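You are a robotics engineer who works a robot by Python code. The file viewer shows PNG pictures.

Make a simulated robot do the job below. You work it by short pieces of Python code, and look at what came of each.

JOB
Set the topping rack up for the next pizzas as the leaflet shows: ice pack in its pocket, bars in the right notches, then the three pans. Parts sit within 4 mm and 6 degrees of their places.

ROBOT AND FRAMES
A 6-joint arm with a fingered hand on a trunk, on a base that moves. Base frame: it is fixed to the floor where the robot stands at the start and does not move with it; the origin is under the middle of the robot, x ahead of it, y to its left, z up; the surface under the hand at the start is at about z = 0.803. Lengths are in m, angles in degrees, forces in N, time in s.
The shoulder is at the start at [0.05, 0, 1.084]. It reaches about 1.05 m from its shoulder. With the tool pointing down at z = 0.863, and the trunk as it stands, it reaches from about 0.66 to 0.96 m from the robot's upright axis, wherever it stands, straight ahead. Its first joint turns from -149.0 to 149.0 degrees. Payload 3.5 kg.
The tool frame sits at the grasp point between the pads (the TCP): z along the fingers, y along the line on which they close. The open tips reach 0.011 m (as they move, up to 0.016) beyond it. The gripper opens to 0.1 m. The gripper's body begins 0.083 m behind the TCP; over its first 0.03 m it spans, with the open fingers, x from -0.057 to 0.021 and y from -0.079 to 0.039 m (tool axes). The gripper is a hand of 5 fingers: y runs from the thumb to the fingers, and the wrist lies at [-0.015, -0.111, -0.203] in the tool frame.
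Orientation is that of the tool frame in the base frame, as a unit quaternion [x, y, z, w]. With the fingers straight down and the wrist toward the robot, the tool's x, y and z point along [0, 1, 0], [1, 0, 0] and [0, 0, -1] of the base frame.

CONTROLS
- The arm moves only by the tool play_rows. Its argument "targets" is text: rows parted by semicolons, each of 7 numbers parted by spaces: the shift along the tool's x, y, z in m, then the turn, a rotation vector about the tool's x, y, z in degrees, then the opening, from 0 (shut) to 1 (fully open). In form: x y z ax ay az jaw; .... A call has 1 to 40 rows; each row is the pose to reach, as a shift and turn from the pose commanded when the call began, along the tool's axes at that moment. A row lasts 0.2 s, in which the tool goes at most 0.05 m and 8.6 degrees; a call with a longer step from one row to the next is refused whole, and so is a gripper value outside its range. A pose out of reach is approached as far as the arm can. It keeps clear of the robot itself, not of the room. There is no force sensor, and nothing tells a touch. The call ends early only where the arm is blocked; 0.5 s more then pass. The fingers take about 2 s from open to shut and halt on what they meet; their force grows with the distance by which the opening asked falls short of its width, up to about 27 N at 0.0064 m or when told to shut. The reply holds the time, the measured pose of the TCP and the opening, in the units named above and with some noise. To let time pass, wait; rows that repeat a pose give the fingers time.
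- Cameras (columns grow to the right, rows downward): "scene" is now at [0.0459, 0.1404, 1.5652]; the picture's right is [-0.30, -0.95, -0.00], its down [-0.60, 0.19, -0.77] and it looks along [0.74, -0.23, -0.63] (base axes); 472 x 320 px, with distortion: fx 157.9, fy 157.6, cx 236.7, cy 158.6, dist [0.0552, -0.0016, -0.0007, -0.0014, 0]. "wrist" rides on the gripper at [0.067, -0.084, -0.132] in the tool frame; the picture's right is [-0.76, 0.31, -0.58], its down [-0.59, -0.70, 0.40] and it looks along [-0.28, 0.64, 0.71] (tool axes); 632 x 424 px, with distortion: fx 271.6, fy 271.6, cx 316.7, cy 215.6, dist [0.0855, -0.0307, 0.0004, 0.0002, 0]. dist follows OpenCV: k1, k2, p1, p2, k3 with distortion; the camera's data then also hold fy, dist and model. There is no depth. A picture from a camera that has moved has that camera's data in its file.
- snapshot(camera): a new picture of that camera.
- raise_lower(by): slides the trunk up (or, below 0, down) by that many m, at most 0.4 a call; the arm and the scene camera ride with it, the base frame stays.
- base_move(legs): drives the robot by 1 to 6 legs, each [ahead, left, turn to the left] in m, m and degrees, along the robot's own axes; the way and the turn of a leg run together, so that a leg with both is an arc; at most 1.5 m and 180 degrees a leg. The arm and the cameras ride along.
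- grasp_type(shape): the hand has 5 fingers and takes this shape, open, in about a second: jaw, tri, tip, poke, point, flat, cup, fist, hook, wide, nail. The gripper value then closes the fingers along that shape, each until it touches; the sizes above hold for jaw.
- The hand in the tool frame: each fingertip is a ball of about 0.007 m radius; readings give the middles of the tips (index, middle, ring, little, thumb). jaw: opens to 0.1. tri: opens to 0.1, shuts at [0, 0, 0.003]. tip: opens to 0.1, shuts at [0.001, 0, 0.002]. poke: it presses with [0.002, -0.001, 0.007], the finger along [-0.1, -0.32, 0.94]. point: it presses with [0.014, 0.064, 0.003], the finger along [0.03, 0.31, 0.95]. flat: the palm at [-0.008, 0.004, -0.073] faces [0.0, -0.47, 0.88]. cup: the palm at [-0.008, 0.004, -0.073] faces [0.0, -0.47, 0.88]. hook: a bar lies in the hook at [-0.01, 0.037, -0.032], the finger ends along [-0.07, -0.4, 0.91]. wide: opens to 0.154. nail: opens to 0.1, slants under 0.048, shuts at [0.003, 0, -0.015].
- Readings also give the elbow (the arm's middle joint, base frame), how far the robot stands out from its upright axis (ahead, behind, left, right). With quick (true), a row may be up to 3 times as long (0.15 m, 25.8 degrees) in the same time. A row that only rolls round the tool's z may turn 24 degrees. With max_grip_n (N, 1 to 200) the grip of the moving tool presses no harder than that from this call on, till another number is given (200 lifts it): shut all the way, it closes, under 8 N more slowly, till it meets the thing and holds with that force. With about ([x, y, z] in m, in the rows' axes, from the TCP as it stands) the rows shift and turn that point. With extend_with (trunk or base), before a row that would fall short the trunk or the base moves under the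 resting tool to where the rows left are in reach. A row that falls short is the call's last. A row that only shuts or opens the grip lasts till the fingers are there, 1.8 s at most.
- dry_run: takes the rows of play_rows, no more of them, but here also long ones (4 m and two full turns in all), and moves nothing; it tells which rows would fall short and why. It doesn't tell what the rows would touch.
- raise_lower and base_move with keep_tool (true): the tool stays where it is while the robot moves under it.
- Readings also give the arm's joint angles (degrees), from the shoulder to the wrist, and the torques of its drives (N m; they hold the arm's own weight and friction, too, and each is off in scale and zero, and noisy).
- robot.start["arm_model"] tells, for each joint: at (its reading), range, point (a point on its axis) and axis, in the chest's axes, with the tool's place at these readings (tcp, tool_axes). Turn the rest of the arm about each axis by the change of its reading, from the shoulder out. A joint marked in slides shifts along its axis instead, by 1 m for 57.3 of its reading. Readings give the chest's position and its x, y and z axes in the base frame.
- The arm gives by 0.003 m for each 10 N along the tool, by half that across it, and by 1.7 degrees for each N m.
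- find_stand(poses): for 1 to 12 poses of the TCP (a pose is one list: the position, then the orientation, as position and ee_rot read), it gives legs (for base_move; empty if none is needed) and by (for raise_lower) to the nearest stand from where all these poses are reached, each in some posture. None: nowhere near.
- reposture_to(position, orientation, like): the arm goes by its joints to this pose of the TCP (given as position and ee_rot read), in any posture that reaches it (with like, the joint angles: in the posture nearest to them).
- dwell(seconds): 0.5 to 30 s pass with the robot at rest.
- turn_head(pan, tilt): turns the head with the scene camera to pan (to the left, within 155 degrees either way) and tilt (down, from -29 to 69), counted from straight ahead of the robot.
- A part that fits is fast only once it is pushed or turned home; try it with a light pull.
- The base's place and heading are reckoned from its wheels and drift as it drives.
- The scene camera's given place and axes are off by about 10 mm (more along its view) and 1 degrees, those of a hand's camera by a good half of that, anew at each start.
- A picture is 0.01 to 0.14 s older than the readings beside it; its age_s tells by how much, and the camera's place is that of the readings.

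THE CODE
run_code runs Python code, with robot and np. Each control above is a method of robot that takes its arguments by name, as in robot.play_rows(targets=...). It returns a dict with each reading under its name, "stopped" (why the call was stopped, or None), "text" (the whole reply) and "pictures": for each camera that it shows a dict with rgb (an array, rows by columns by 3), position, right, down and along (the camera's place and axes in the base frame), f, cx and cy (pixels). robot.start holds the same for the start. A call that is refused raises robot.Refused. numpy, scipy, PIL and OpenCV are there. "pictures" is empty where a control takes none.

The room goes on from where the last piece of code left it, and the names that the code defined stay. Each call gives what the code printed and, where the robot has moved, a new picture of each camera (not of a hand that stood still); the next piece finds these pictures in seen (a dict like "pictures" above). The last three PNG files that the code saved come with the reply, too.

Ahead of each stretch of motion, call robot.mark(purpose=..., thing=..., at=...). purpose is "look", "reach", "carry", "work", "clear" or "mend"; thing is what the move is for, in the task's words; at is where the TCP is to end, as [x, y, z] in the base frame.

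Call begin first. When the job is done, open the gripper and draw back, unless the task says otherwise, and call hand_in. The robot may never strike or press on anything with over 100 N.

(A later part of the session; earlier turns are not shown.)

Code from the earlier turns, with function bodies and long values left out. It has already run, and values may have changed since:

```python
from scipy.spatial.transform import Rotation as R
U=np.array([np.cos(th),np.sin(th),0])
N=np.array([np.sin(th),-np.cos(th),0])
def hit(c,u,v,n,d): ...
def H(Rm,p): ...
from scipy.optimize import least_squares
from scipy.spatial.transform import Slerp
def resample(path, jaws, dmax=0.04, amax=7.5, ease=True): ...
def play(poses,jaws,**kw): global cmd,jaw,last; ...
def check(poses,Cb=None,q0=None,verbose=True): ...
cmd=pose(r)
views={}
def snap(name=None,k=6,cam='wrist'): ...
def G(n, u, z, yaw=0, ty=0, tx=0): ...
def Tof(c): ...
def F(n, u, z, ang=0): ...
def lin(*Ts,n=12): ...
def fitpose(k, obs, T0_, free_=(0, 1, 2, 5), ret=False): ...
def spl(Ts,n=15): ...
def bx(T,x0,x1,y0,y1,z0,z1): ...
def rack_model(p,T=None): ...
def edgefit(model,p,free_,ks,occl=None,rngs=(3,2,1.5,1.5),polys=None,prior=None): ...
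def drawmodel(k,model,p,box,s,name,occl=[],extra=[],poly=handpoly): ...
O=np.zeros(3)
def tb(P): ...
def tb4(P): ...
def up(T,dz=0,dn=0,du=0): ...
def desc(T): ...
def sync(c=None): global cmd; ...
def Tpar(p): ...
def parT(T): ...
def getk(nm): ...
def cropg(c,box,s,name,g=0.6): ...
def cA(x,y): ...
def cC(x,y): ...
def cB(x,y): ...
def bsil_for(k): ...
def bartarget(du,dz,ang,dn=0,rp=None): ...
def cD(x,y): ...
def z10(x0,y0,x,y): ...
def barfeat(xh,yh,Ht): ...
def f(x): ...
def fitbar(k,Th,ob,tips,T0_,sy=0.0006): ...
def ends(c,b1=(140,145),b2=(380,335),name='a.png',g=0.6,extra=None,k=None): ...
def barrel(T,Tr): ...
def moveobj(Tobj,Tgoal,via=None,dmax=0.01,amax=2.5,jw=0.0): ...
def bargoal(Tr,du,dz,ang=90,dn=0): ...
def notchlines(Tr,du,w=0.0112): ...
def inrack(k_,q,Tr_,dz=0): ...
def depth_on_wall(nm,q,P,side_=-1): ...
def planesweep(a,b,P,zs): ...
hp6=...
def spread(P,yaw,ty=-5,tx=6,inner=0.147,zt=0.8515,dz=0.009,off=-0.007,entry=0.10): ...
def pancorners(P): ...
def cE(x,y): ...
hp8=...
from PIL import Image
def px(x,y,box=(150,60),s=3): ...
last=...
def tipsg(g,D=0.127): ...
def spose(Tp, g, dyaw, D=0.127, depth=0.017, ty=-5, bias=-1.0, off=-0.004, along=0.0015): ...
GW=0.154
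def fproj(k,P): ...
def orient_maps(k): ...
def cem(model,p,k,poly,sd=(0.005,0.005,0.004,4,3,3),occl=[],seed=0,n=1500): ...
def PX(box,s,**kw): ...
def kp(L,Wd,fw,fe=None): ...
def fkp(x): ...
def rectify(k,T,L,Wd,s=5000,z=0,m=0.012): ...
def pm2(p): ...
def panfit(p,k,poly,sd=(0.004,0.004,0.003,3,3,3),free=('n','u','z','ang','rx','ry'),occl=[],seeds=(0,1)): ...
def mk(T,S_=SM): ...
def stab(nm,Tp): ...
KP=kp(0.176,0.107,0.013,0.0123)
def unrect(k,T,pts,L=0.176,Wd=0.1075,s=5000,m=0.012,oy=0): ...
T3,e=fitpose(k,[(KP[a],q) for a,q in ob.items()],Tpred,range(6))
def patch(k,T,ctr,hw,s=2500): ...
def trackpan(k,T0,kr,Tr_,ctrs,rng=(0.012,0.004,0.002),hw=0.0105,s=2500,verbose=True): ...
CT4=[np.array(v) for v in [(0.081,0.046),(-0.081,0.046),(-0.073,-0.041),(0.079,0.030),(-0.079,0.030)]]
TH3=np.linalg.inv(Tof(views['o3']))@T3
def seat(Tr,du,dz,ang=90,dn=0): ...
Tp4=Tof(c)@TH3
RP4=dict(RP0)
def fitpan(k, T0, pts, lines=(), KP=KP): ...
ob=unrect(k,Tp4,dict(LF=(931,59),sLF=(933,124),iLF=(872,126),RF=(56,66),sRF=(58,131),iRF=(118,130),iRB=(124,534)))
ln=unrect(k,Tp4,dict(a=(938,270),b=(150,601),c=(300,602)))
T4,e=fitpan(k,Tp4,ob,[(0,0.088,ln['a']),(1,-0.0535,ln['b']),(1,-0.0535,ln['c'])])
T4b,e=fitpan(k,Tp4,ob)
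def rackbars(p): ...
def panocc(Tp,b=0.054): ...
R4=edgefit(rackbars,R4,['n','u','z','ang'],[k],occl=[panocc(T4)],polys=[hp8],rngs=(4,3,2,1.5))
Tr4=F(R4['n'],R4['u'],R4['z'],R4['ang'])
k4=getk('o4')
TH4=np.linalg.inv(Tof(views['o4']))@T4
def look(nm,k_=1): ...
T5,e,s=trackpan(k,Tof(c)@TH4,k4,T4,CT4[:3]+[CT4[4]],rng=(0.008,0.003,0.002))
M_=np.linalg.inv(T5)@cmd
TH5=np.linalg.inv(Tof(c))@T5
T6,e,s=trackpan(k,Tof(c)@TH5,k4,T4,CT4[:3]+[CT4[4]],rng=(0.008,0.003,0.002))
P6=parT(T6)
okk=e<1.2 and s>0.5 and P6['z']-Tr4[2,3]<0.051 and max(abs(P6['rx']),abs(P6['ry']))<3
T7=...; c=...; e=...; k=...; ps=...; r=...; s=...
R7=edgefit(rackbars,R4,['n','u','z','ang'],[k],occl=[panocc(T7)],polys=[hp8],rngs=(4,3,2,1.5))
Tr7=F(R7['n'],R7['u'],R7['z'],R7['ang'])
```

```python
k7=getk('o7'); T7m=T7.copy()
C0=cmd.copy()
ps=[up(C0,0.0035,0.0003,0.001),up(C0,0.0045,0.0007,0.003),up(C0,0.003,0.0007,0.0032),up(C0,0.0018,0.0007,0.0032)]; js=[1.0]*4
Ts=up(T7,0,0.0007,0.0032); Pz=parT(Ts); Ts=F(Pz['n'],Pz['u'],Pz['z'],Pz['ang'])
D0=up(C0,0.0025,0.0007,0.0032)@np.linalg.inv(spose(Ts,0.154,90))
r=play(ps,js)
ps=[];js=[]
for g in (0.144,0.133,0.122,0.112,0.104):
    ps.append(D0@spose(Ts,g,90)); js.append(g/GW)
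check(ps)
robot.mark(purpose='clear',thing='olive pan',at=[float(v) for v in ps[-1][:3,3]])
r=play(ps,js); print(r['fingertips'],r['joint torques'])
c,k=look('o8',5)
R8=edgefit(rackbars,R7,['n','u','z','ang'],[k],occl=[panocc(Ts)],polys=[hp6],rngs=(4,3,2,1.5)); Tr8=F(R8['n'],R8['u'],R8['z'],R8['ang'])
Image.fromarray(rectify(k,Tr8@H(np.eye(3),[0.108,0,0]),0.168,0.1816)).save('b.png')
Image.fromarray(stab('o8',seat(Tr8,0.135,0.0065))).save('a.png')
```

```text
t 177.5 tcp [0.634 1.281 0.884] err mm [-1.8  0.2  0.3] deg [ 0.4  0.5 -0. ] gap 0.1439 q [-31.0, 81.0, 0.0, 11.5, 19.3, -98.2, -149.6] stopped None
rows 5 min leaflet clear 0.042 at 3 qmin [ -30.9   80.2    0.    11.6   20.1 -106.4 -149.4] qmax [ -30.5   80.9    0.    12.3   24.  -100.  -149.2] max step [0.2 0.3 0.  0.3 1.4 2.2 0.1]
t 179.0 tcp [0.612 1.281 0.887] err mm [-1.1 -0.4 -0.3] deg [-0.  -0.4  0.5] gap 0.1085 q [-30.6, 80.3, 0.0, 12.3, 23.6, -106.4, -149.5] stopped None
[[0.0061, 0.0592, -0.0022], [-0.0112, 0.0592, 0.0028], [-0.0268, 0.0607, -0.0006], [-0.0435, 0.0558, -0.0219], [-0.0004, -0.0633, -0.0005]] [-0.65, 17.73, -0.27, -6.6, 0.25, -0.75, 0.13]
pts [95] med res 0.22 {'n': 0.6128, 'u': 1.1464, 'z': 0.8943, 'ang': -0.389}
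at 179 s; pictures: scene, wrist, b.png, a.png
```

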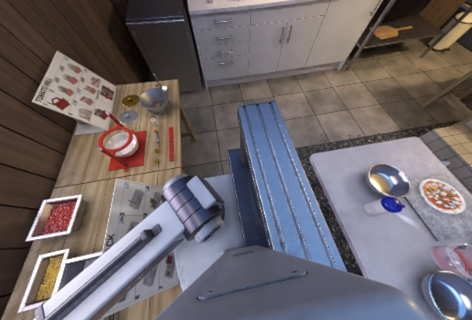

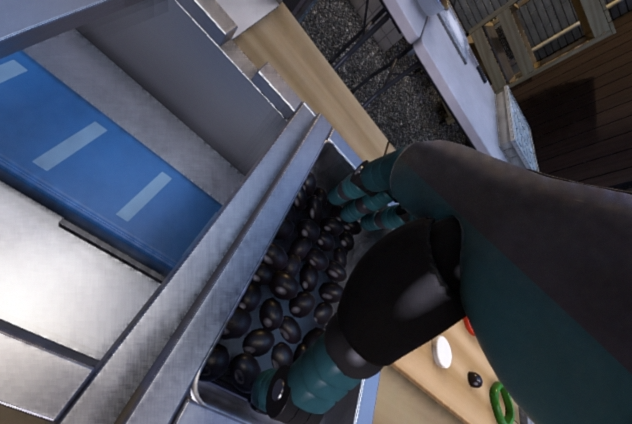

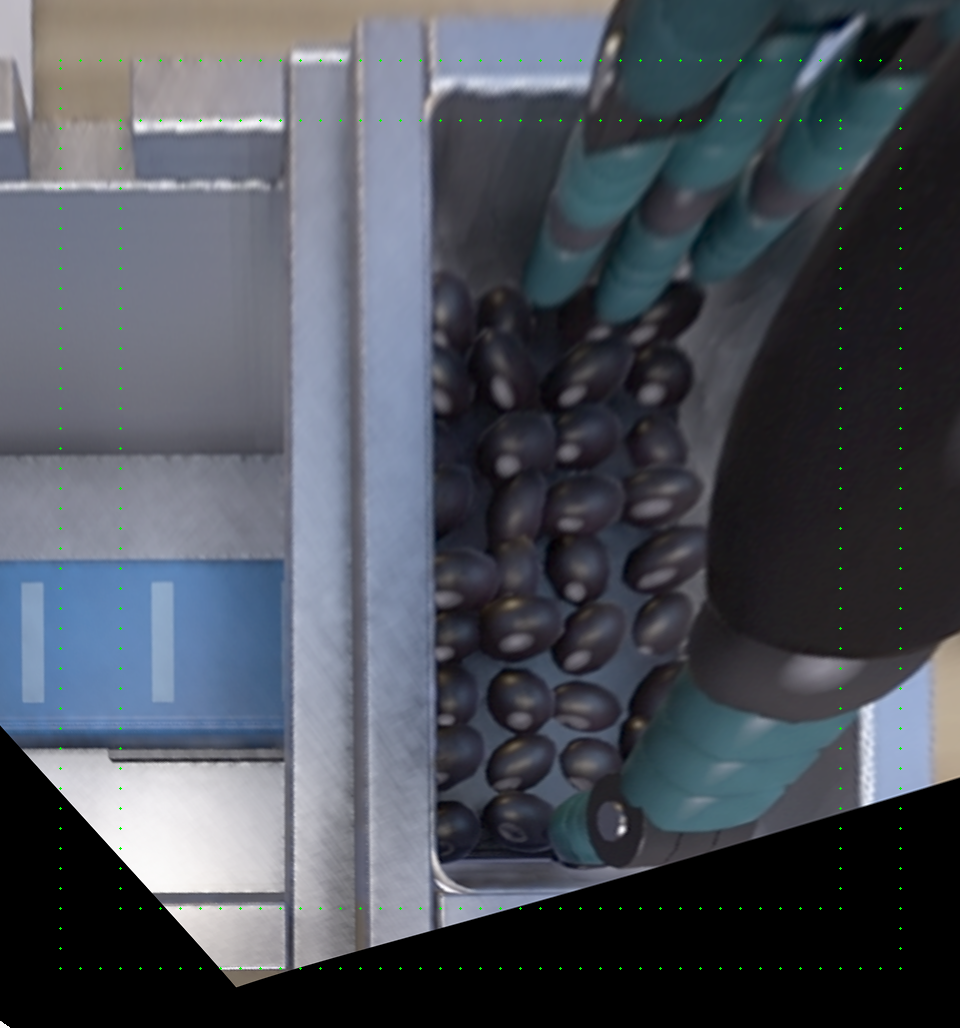

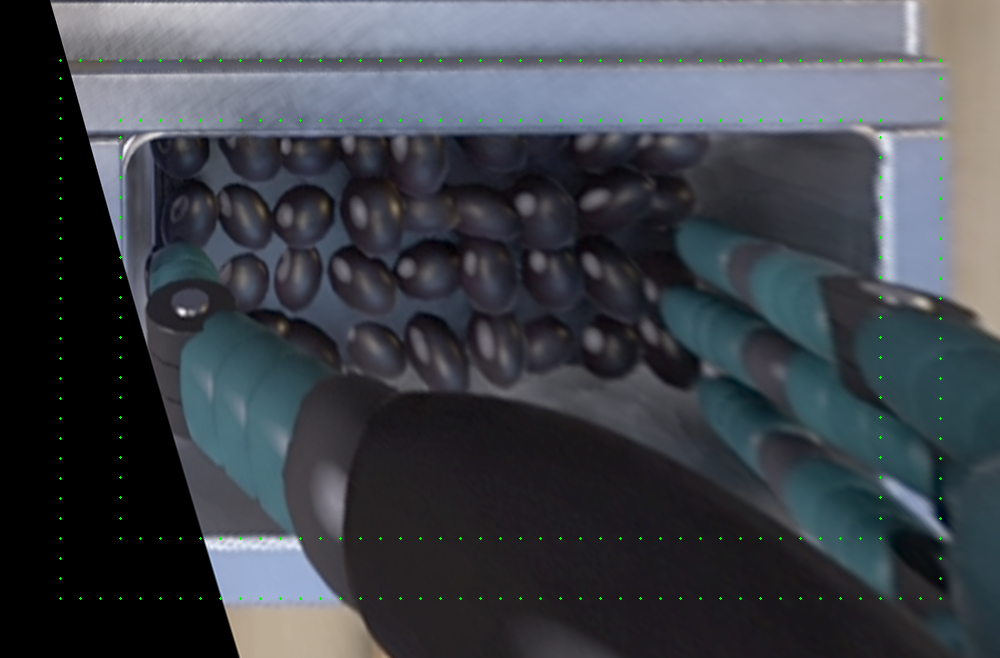

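```python
sync(c)
Tc0=F(0.768,0.998,0.863,0.2)
Te=spose(Tc0,0.104,91.5,depth=0.0175,off=-0.002,along=0.001); Th_=up(Te,0.042)
Tw=[cmd,up(cmd,0.006,-0.001),up(cmd,0.038,-0.001),G(0.66,1.21,0.945,160,-4,1),G(0.755,1.04,0.93,102,-5,0),Th_]
path=spl(Tw); ps,_=resample(path,[0]*len(path),dmax=0.035,amax=7); 
ps=[up(cmd,0.002)]+ps
check(ps); print([tb(A[:3,3]) for A in ps[:4]])
robot.mark(purpose='reach',thing='corn pan',at=[float(v) for v in Te[:3,3]])
r=play(ps,[0.099/GW]*len(ps)); print(r['fingertips'])
c,k=look('c1',5)
Image.fromarray(stab('c1',Tc0)).save('a.png')
```

```text
sync mm [-1.1 -0.5  0.2] deg 0.53
rows 17 min leaflet clear 0.041 at 16 qmin [ -30.6   79.4    0.    10.    23.6 -109.5 -149.4] qmax [   2.9   84.9    0.    12.2   38.3  -80.7 -103.5] max step [3.2 2.2 0.  0.2 1.5 3.6 4. ]
[array([0.613, 1.281, 0.89 ]), array([0.612, 1.281, 0.906]), array([0.614, 1.278, 0.931]), array([0.629, 1.255, 0.939])]
t 183.4 tcp [0.765 0.998 0.886] err mm [-0.7 -0.5 -2.9] deg [ 0.3  0.3 -0.2] gap 0.0978 q [2.8, 79.0, 0.0, 10.2, 38.5, -80.5, -103.4] stopped None
[[0.0062, 0.055, -0.0002], [-0.0112, 0.0558, 0.0041], [-0.0264, 0.057, 0.0009], [-0.0431, 0.0542, -0.021], [-0.0004, -0.0582, 0.0026]]
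at 183 s; pictures: scene, wrist, a.png
```

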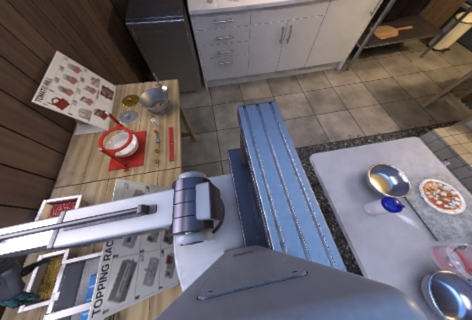

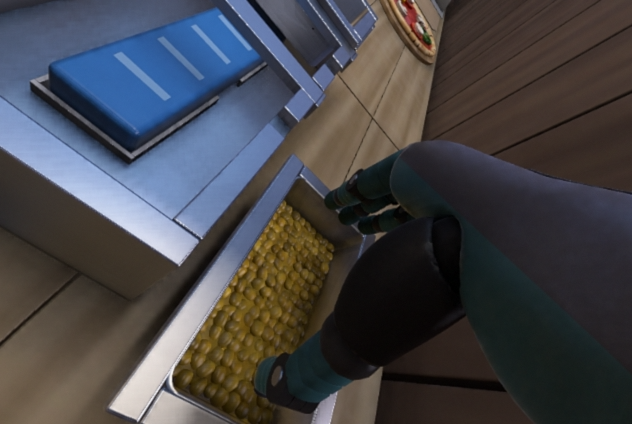

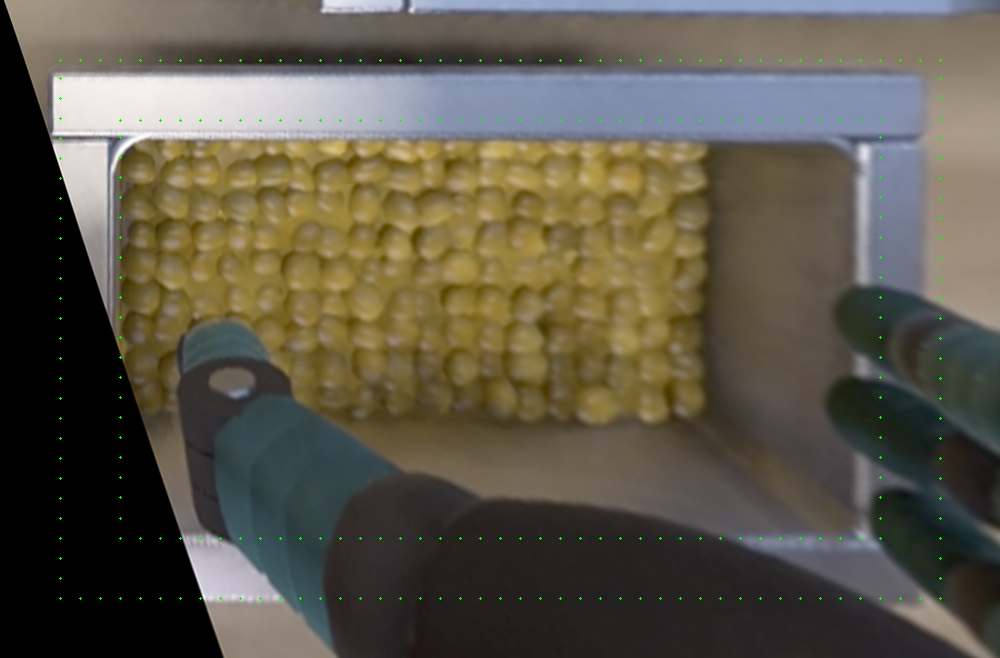

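```python
ob=unrect(k,Tc0,dict(LF=(923,73),sLF=(923,139),iLF=(861,141),RF=(50,73),sRF=(52,137),iRF=(111,138),iLB=(863,541)))
Tc1,e=fitpose(k,[(KP[a],q) for a,q in ob.items()],Tc0,(0,1,2,5)); print(desc(Tc1),e)
Tc1b,e=fitpose(k,[(KP[a],q) for a,q in ob.items()],Tc0,range(6)); print(desc(Tc1b),e)
Rc=edgefit(rackbars,R8,['n','u','z','ang'],[k],occl=[[bx(F(0.6123,1.1456,0.8938,0),0.078,0.2,-0.1,0.1,-0.06,0.01)]],polys=[hp6],rngs=(4,3,2,1.5))
```

```text
n,u,z [0.7707 0.996  0.8617] ang 0.11 zaxis(n,u) [0. 0.] 0.39793183745478605
n,u,z [0.7709 0.9961 0.8611] ang 0.22 zaxis(n,u) [-0.2 -0.5] 0.3721636557839287
pts [179] med res 0.23 {'n': 0.6115, 'u': 1.1445, 'z': 0.8925, 'ang': -0.1242}
at 183 s; pictures: none, as the robot has not moved
```

```python
sync(c)
kw=dict(depth=0.0175,off=-0.002,along=0.002)
Te=spose(Tc1,0.104,91.0,**kw)
ps,_=resample(lin(cmd,up(Te,0.022),Te),[0]*25,dmax=0.012,amax=3); js=list(np.linspace(0.099,0.104,len(ps))/GW)
js=[0.099/GW]*(len(ps)-1)+[0.104/GW]
gs=[0.109,0.115,0.122,0.130,0.138,0.146,0.154]
ps+=[spose(Tc1,g,91.0,**kw) for g in gs]; js+=[g/GW for g in gs]
ps+=[ps[-1]]*2; js+=[1.0]*2; Tg_=ps[-1].copy(); check(ps)
robot.mark(purpose='reach',thing='corn pan',at=[float(v) for v in Tg_[:3,3]])
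r=play(ps,js); print(r['fingertips'])
Trc=F(0.613,1.1460,0.894,-0.3)
THc=np.linalg.inv(Tg_)@Tc1
robot.mark(purpose='carry',thing='corn pan',at=[float(v) for v in (seat(Trc,0.0275,0.0065)@np.linalg.inv(THc))[:3,3]])
r=play([up(Tg_,z,z*0.1) for z in (0.002,0.007,0.015,0.024)],[1.0]*4); print(r['fingertips'],r['joint torques'])
c,k=look('c2'); k3=getk('o3')
Tc2,e,s=trackpan(k,Tof(c)@TH3,k3,T3,CT4[:3]+[CT4[4]],rng=(0.012,0.004,0.002))
rel=np.linalg.inv(Tc2)@Tof(c); dep=[(rel@np.r_[t,1])[2] for t in last['fingertips']]; print(np.round(dep,4))
okk=e<1.0 and s>0.45 and dep[4]<-0.011 and dep[1]<-0.011 and Tc2[2,3]>0.878
Image.fromarray(stab('c2',Tc2)).save('c.png')
if okk:
    THc=np.linalg.inv(Tof(c))@Tc2; Ti=np.linalg.inv(THc)
    Pw=[F(0.777,0.998,0.935,2),F(0.765,1.015,0.977,12),F(0.65,1.14,0.984,74),seat(Trc,0.0275,0.074)]
    path=spl([cmd]+[A@Ti for A in Pw]); ps,_=resample(path,[0]*len(path),dmax=0.028,amax=6.5); qs=check(ps)
    low=[]
    for A in ps:
        Tp=A@THc; cs=np.array([tb4((Tp@np.r_[a,b,-0.061,1])[:3]) for a in (0.076,-0.076) for b in (0.042,-0.042)]); low.append((round(float(cs[:,0].min()),3),round(float(cs[:,2].min()),3)))
    print(low); assert all(n_>0.718 or z_>0.904 for n_,z_ in low)
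    r=play(ps,[1.0]*len(ps)); print(r['fingertips'])
    c,k=look('c3',2); Tp4=Tof(c)@THc
    Image.fromarray(stab('c3',Tp4)).save('a.png')
```

```text
sync mm [-1.8 -1.3 -4.6] deg 0.56
rows 14 min leaflet clear 0.020 at 5 qmin [   1.4   75.6    0.    10.1   28.2  -80.  -105.4] qmax [   3.    78.4    0.    10.7   38.8  -75.  -101.1] max step [0.3 0.8 0.  0.2 2.1 1.  0.9]
t 186.7 tcp [0.771 0.976 0.844] err mm [1.3 0.  2.4] deg [-0.3 -0.1 -0. ] gap 0.1442 q [1.2, 77.0, 0.0, 10.5, 27.9, -75.1, -100.7] stopped None
[[0.0059, 0.0778, -0.019], [-0.0112, 0.079, -0.0153], [-0.0276, 0.0802, -0.0191], [-0.0473, 0.0763, -0.0433], [-0.0102, -0.0462, 0.004]]
t 188.0 tcp [0.774 0.976 0.868] err mm [ 1.8 -0.1  2.2] deg [ 0.1 -0.2 -0. ] gap 0.1439 q [1.3, 79.0, 0.0, 10.3, 28.0, -76.9, -99.9] stopped None
[[0.0065, 0.0829, -0.0207], [-0.0113, 0.0835, -0.0166], [-0.0267, 0.084, -0.0202], [-0.0473, 0.0763, -0.0433], [-0.0042, -0.0407, 0.0062]] [-0.83, 18.96, -0.21, -7.28, 0.9, -0.09, 0.16]
track n,u,z [0.7757 0.9955 0.8863] ang 3.14 zaxis(n,u) [ 2.5 -3.4] rms 0.03 [0.94 0.9  0.78 0.72]
[-0.018  -0.0198 -0.0144  0.0124 -0.014 ]
rows 17 min leaflet clear 0.047 at 0 qmin [ -22.5   80.2    0.     7.8   16.5 -104.7 -155.7] qmax [  1.1  87.8   0.    9.9  27.  -77.1 -97.1] max step [2.3 2.5 0.  0.5 2.  3.7 4.7]
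[(0.727, 0.834), (0.731, 0.864), (0.726, 0.892), (0.711, 0.915), (0.695, 0.917), (0.679, 0.919), (0.663, 0.92), (0.647, 0.921), (0.631, 0.922), (0.617, 0.922), (0.603, 0.923), (0.589, 0.923), (0.577, 0.923), (0.565, 0.923), (0.553, 0.919), (0.542, 0.911), (0.537, 0.907)]
t 192.6 tcp [0.636 1.174 0.952] err mm [2.1 2.9 1.8] deg [-0.1 -0.3  0.4] gap 0.1438 q [-22.6, 86.5, 0.0, 8.0, 16.3, -104.8, -155.9] stopped None
[[0.0065, 0.0829, -0.0207], [-0.0114, 0.0836, -0.0156], [-0.0278, 0.0842, -0.0195], [-0.0473, 0.0763, -0.0433], [-0.0042, -0.0407, 0.0062]]
at 193 s; pictures: scene, wrist, c.png, a.png
```

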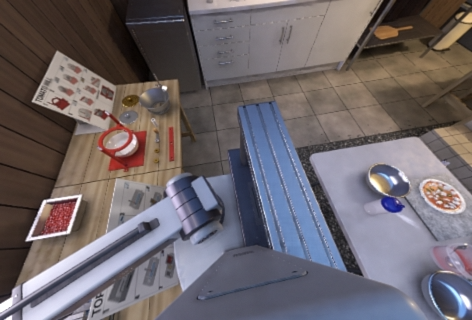

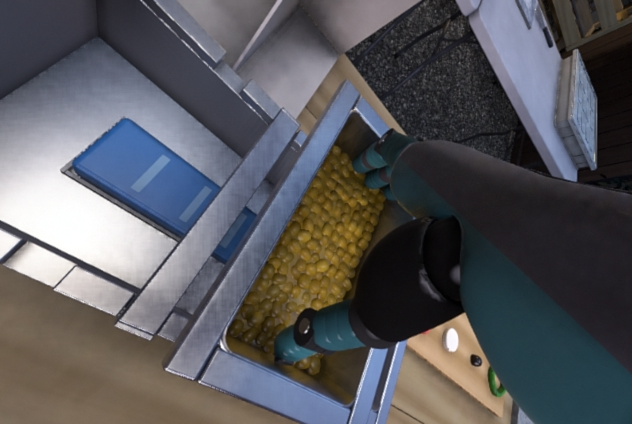

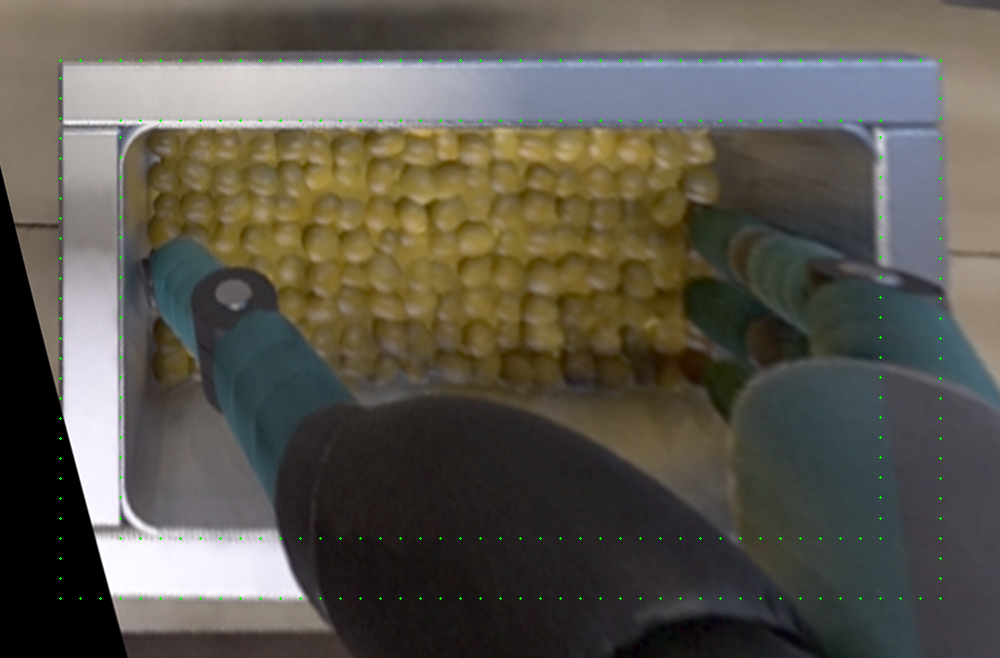

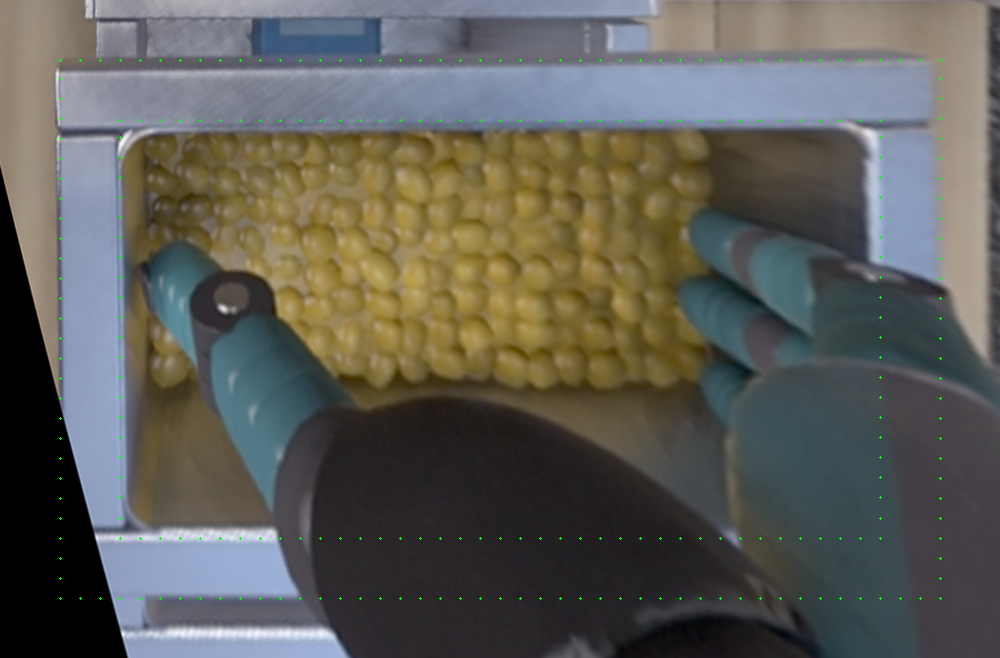

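```python
Tc3,e,s=trackpan(k,Tp4,k4,T4,CT4[:3]+[CT4[4]],rng=(0.008,0.003,0.002))
ob=unrect(k,Tp4,dict(LF=(932,58),sLF=(934,124),iLF=(872,126),RF=(56,68),sRF=(58,135),iRF=(118,133),iRB=(127,532)))
ln=unrect(k,Tp4,dict(a=(939,270),b=(150,598),c=(300,598)))
Tc3m,e=fitpan(k,Tp4,ob,[(0,0.088,ln['a']),(1,-0.0535,ln['b']),(1,-0.0535,ln['c'])]); print(desc(Tc3m),e)
olb=[bx(F(0.613,1.146,0.894,0),0.078,0.2,-0.1,0.1,-0.06,0.01)]
R9=edgefit(rackbars,R8,['n','u','z','ang'],[k],occl=[panocc(Tc3)+olb],polys=[hp8],rngs=(4,3,2,1.5)); Tr9=F(R9['n'],R9['u'],R9['z'],R9['ang'])
drawmodel(k,rackbars,R9,np.array([0,0,340,380]),3,'b.png',poly=hp8,occl=panocc(Tc3)+olb)
print(parT(F(0,0,0,0)@np.linalg.inv(Tr9)@Tc3))
```

```text
track n,u,z [0.6157 1.176  0.9684] ang 91.04 zaxis(n,u) [ 1.  -0.5] rms 0.11 [0.93 0.8  0.95 0.74]
n,u,z [0.6155 1.176  0.9681] ang 90.95 zaxis(n,u) [ 0.6 -0.4] 0.5048992589928916
pts [185] med res 0.30 {'n': 0.6137, 'u': 1.1468, 'z': 0.8935, 'ang': -0.5354}
{'n': np.float64(0.0017072355400521515), 'u': np.float64(0.02919648544446605), 'z': np.float64(0.07488689678829374), 'ang': np.float64(91.56806519896404), 'rx': np.float64(-0.5362871731736757), 'ry': np.float64(-0.9713676094061419)}
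at 193 s; pictures: b.png
```

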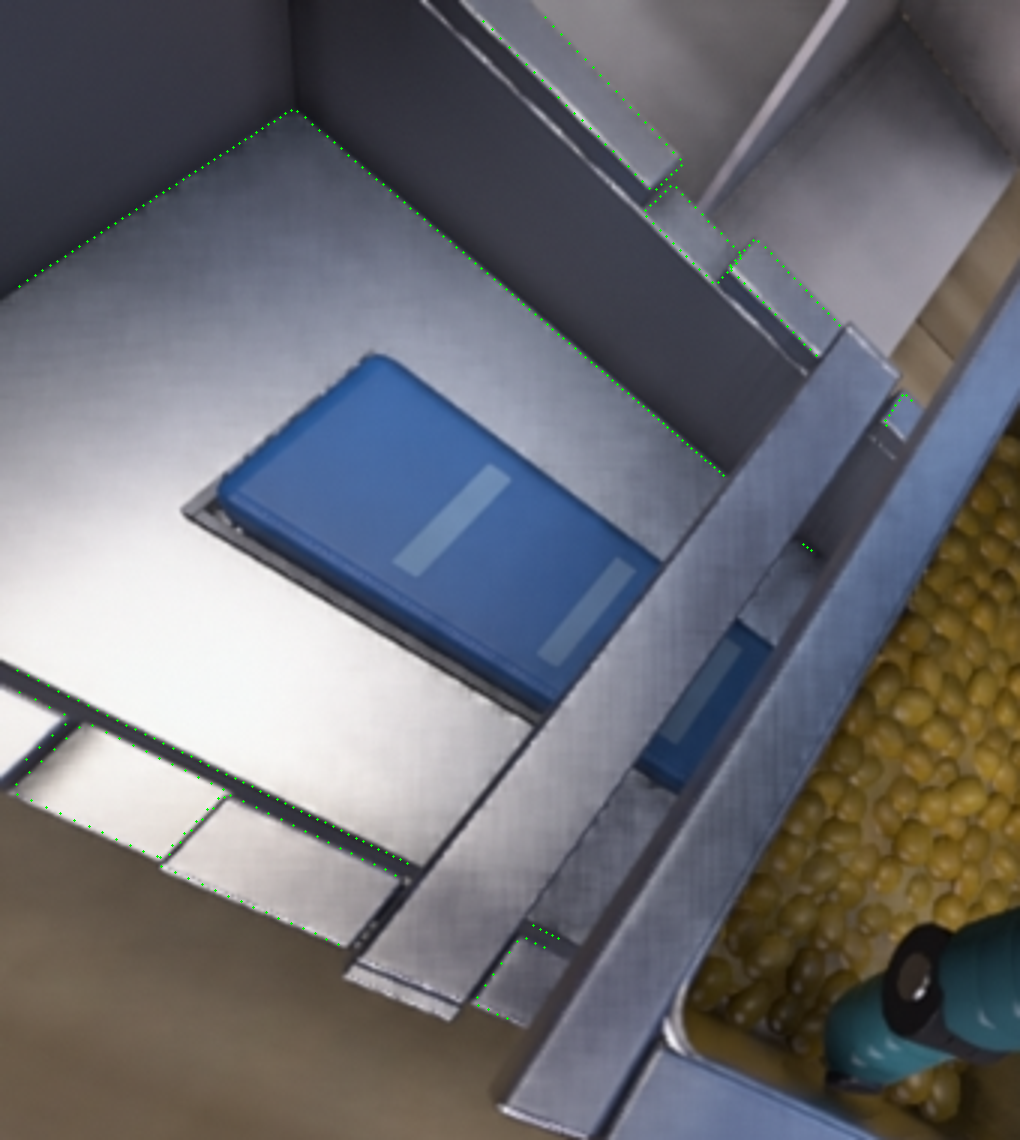

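```python
kc3=getk('c3'); THc=np.linalg.inv(Tof(views['c3']))@Tc3
CTs=CT4[:3]+[CT4[4]]
c,k=look('c4'); T5,e,s=trackpan(k,Tof(c)@THc,kc3,Tc3,CTs,rng=(0.008,0.003,0.002))
assert e<1.2 and s>0.55
M_=np.linalg.inv(T5)@cmd
ps=[seat(Tr9,0.027,dz)@M_ for dz in (0.071,0.067,0.061,0.054,0.048)]
robot.mark(purpose='carry',thing='corn pan',at=[float(v) for v in (seat(Tr9,0.027,0.007)@M_)[:3,3]])
r=play(ps,[1.0]*len(ps)); print(r['fingertips'],r['joint torques'])
TH5=np.linalg.inv(Tof(c))@T5
c,k=look('c5'); T6,e,s=trackpan(k,Tof(c)@TH5,kc3,Tc3,CTs,rng=(0.008,0.003,0.002))
P6=parT(T6); okk=e<1.2 and s>0.5 and P6['z']-Tr9[2,3]<0.051 and max(abs(P6['rx']),abs(P6['ry']))<3
print('ok',okk,parT(F(0,0,0,0)@np.linalg.inv(Tr9)@T6))
if okk:
    P6['rx']*=0.5; P6['ry']*=0.5; M_=np.linalg.inv(Tpar(P6))@cmd
    ps=[seat(Tr9,0.027,dz)@M_ for dz in (0.041,0.031,0.021,0.014,0.009,0.0068)]
    r=play(ps,[1.0]*len(ps)); print(r['fingertips'],r['joint torques'])
    c,k=look('c6',3); T7,e,s=trackpan(k,Tof(c)@TH5,kc3,Tc3,CTs,rng=(0.008,0.003,0.002))
    R7=edgefit(rackbars,R9,['n','u','z','ang'],[k],occl=[panocc(T7)+olb],polys=[hp8],rngs=(4,3,2,1.5)); Tr7=F(R7['n'],R7['u'],R7['z'],R7['ang'])
    print(parT(F(0,0,0,0)@np.linalg.inv(Tr7)@T7))
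    Image.fromarray(stab('c6',T7)).save('a.png')
    Image.fromarray(rectify(k,Tr7@H(np.eye(3),[0.02,0,0]),0.18,0.1816)).save('b.png')
```

```text
track n,u,z [0.6161 1.177  0.9683] ang 91.55 zaxis(n,u) [ 1.2 -1.3] rms 0.03 [0.95 0.87 0.96 0.87]
t 196.3 tcp [0.633 1.169 0.926] err mm [0.8 2.7 2.7] deg [-0.2 -0.3 -0. ] gap 0.1425 q [-22.8, 84.1, 0.0, 7.7, 15.3, -101.2, -154.2] stopped None
[[0.0062, 0.082, -0.0194], [-0.0114, 0.0836, -0.0156], [-0.0288, 0.0848, -0.0199], [-0.0473, 0.0763, -0.0433], [-0.0052, -0.0413, 0.0058]] [-1.04, 18.55, -0.22, -5.3, 0.37, -0.86, 0.14]
track n,u,z [0.6126 1.1732 0.9402] ang 89.81 zaxis(n,u) [-0.8 -1.8] rms 0.05 [0.92 0.78 0.95 0.8 ]
ok True {'n': np.float64(-0.0014019494921169923), 'u': np.float64(0.026384587606558003), 'z': np.float64(0.04674408040886424), 'ang': np.float64(90.37000043626507), 'rx': np.float64(-1.8489060415946064), 'ry': np.float64(0.7813477163629824)}
t 198.1 tcp [0.632 1.169 0.889] err mm [-0.7  2.   4.8] deg [-0.1  0.9 -0.1] gap 0.1439 q [-22.9, 80.7, 0.0, 8.4, 15.1, -99.4, -154.0] stopped None
[[0.0053, 0.0832, -0.0203], [-0.0114, 0.0836, -0.0156], [-0.0288, 0.0848, -0.0199], [-0.0473, 0.0763, -0.0433], [-0.0064, -0.04, 0.0059]] [-1.09, 11.49, -0.14, -6.76, -0.19, -0.03, 0.01]
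track n,u,z [0.6141 1.1744 0.9036] ang 90.66 zaxis(n,u) [ 3.4 -8. ] rms 0.14 [0.87 0.72 0.91 0.73]
pts [126] med res 0.28 {'n': 0.614, 'u': 1.1468, 'z': 0.8931, 'ang': -0.514}
{'n': np.float64(-6.853924496033063e-05), 'u': np.float64(0.027561398534041163), 'z': np.float64(0.010538240552830702), 'ang': np.float64(90.69163984545408), 'rx': np.float64(-8.077664213456382), 'ry': np.float64(-3.420982054903104)}
at 198 s; pictures: scene, wrist, a.png, b.png
```

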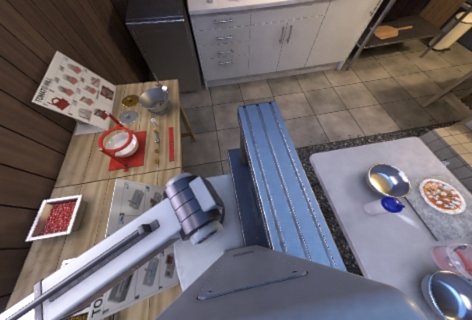

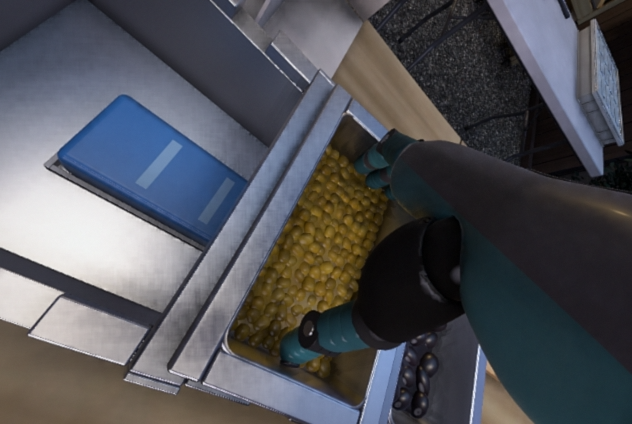

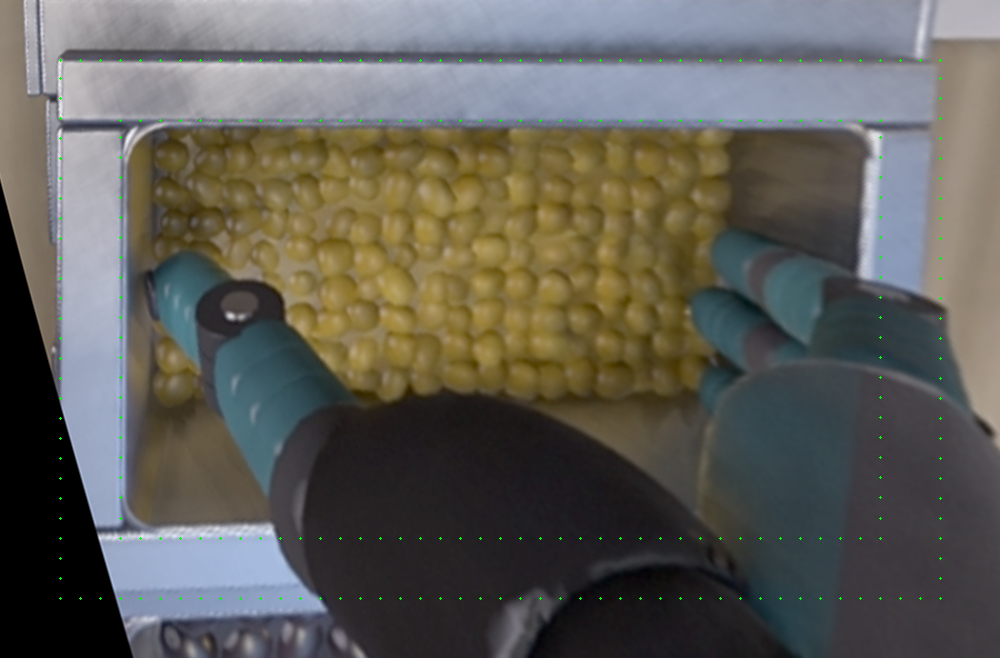

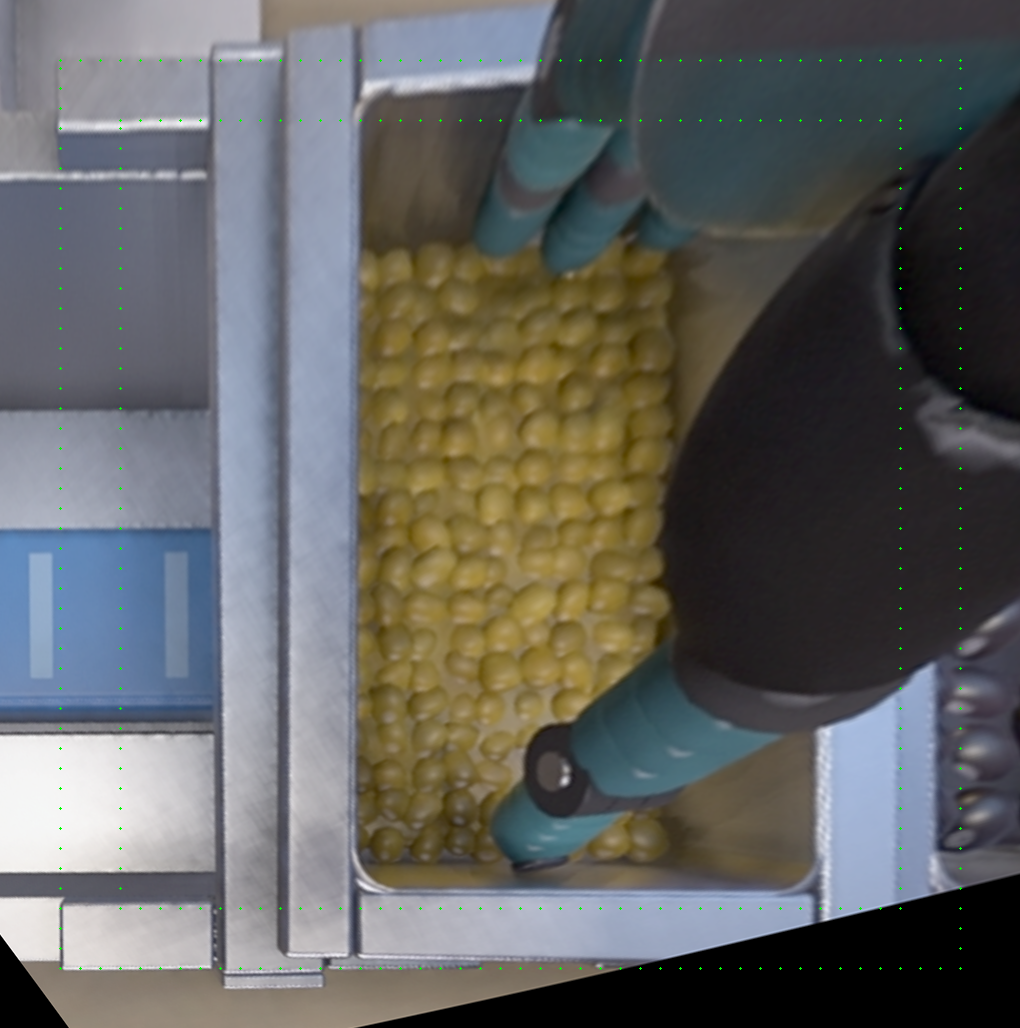

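```python
C0=cmd.copy()
ps=[up(C0,0.004,0,-0.001),up(C0,0.005,0,-0.003),up(C0,0.003,0,-0.0032),up(C0,0.0005,0,-0.0032),up(C0,-0.001,0,-0.0032)]
robot.mark(purpose='mend',thing='corn pan',at=[float(v) for v in ps[-1][:3,3]])
r=play(ps,[1.0]*len(ps)); print(r['fingertips'],r['joint torques'])
c,k=look('c7',3)
R7=edgefit(rackbars,R9,['n','u','z','ang'],[k],occl=[panocc(T7)+olb],polys=[hp8],rngs=(4,3,2,1.5)); Tr7=F(R7['n'],R7['u'],R7['z'],R7['ang'])
T7,e,s=trackpan(k,seat(Tr7,0.025,0.007),k7,T7m,CTs,rng=(0.006,0.003,0.002))
print(parT(F(0,0,0,0)@np.linalg.inv(Tr7)@T7))
Image.fromarray(rectify(k,Tr7@H(np.eye(3),[0.02,0,0]),0.18,0.1816)).save('b.png')
cropg(c,(320,330,470,424),7,'a.png',0.8)
```

```text
t 199.9 tcp [0.633 1.166 0.885] err mm [0.1 2.4 2. ] deg [0.1 0.7 0.1] gap 0.1439 q [-22.6, 80.4, 0.0, 8.3, 15.0, -99.1, -154.6] stopped None
[[0.0067, 0.0812, -0.0197], [-0.0114, 0.0836, -0.0156], [-0.0274, 0.0844, -0.0206], [-0.0473, 0.0763, -0.0433], [-0.0052, -0.0412, 0.0062]] [0.05, 14.14, -0.83, -6.16, -0.25, -0.22, 0.29]
pts [133] med res 0.25 {'n': 0.6137, 'u': 1.1476, 'z': 0.8932, 'ang': -0.4002}
track n,u,z [0.614  1.1713 0.9001] ang 89.94 zaxis(n,u) [ 1.1 -0.7] rms 0.27 [0.83 0.7  0.96 0.68]
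{'n': np.float64(9.10592781870589e-05), 'u': np.float64(0.023728474242307982), 'z': np.float64(0.006949679647699547), 'ang': np.float64(90.33097748069926), 'rx': np.float64(-0.7078929116837022), 'ry': np.float64(-1.1467046530627583)}
at 200 s; pictures: scene, wrist, b.png, a.png
```

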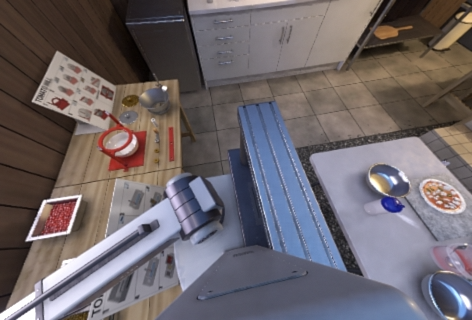

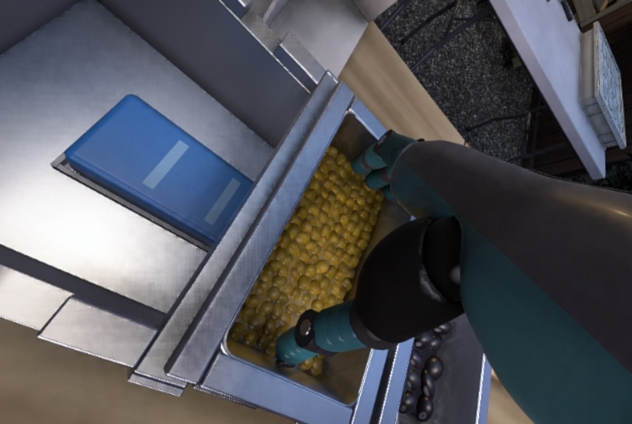

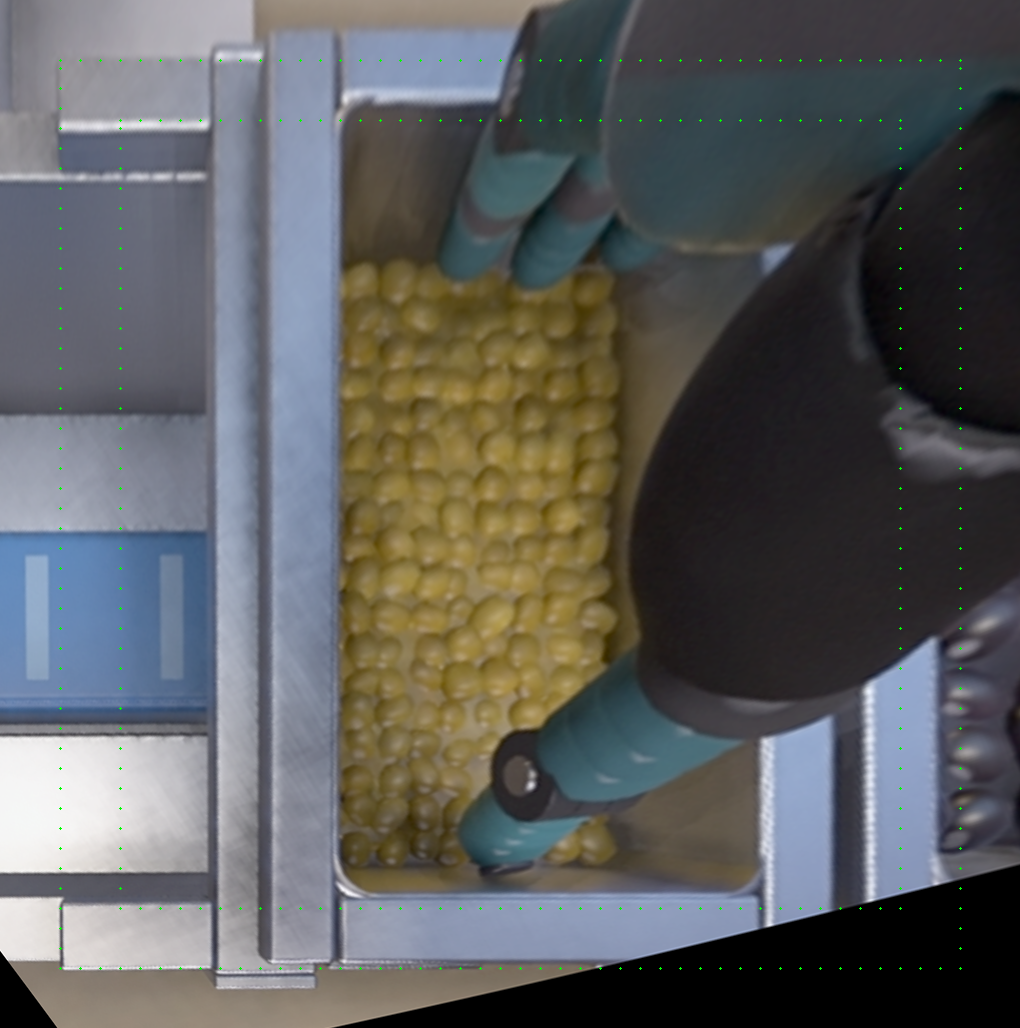

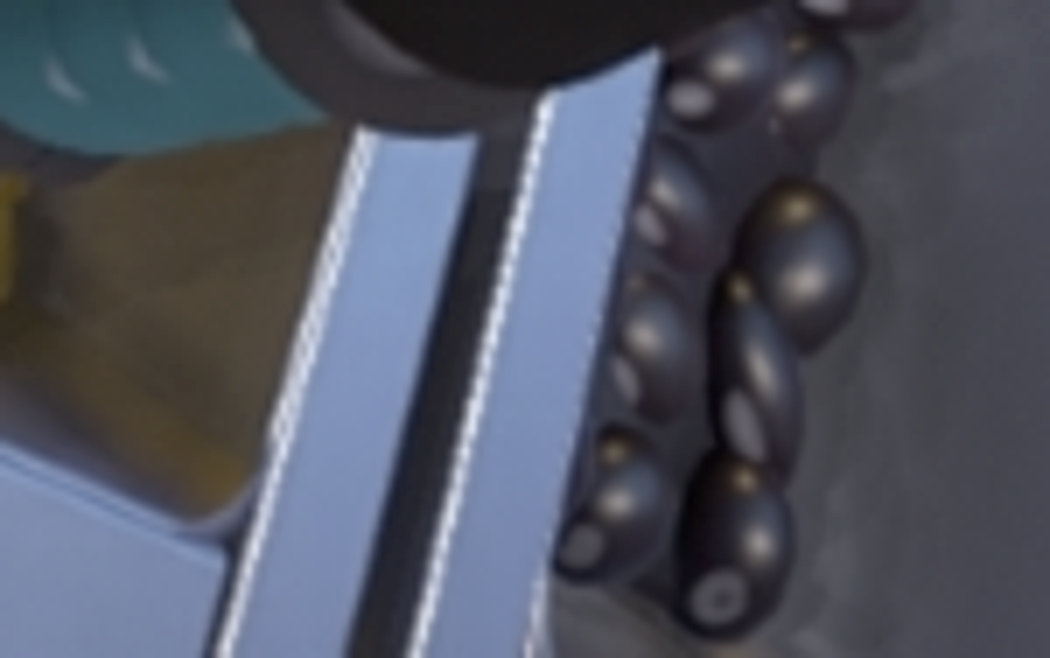

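```python
C0=cmd.copy()
ps=[up(C0,0.0016,0,0.0005),up(C0,0.0018,0,0.002),up(C0,0.0015,0,0.0033),up(C0,0.001,0,0.0033)]
robot.mark(purpose='carry',thing='corn pan',at=[float(v) for v in ps[-1][:3,3]])
r=play(ps,[1.0]*len(ps)); print(r['fingertips'],r['joint torques'])
c,k=look('c8',3)
R7=edgefit(rackbars,R9,['n','u','z','ang'],[k],occl=[panocc(T7)+olb],polys=[hp8],rngs=(4,3,2,1.5)); Tr7=F(R7['n'],R7['u'],R7['z'],R7['ang'])
T8,e,s=trackpan(k,seat(Tr7,0.027,0.007),getk('c7'),T7,CTs,rng=(0.006,0.003,0.002))
print(parT(F(0,0,0,0)@np.linalg.inv(Tr7)@T8))
Image.fromarray(rectify(k,Tr7@H(np.eye(3),[0.02,0,0]),0.18,0.1816)).save('b.png')
```

```text
t 201.4 tcp [0.635 1.168 0.886] err mm [1.5 1.6 2.7] deg [0.  0.4 0.3] gap 0.144 q [-22.8, 80.5, 0.0, 8.4, 14.9, -98.9, -154.5] stopped None
[[0.0061, 0.0822, -0.02], [-0.0114, 0.0836, -0.0156], [-0.0274, 0.0844, -0.0206], [-0.0473, 0.0763, -0.0433], [-0.0038, -0.0416, 0.0063]] [-1.21, 16.95, -0.35, -3.95, 0.11, 0.12, 0.24]
pts [121] med res 0.23 {'n': 0.6127, 'u': 1.146, 'z': 0.8938, 'ang': -0.3904}
track n,u,z [0.6137 1.1715 0.9009] ang 89.40 zaxis(n,u) [ 1.1 -0.6] rms 0.09 [0.93 0.82 0.97 0.84]
{'n': np.float64(0.0007808908992635831), 'u': np.float64(0.025526629749509085), 'z': np.float64(0.00710405023335503), 'ang': np.float64(89.78265215801179), 'rx': np.float64(-0.6146763723084958), 'ry': np.float64(-1.0802550569102372)}
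at 202 s; pictures: scene, wrist, b.png
```

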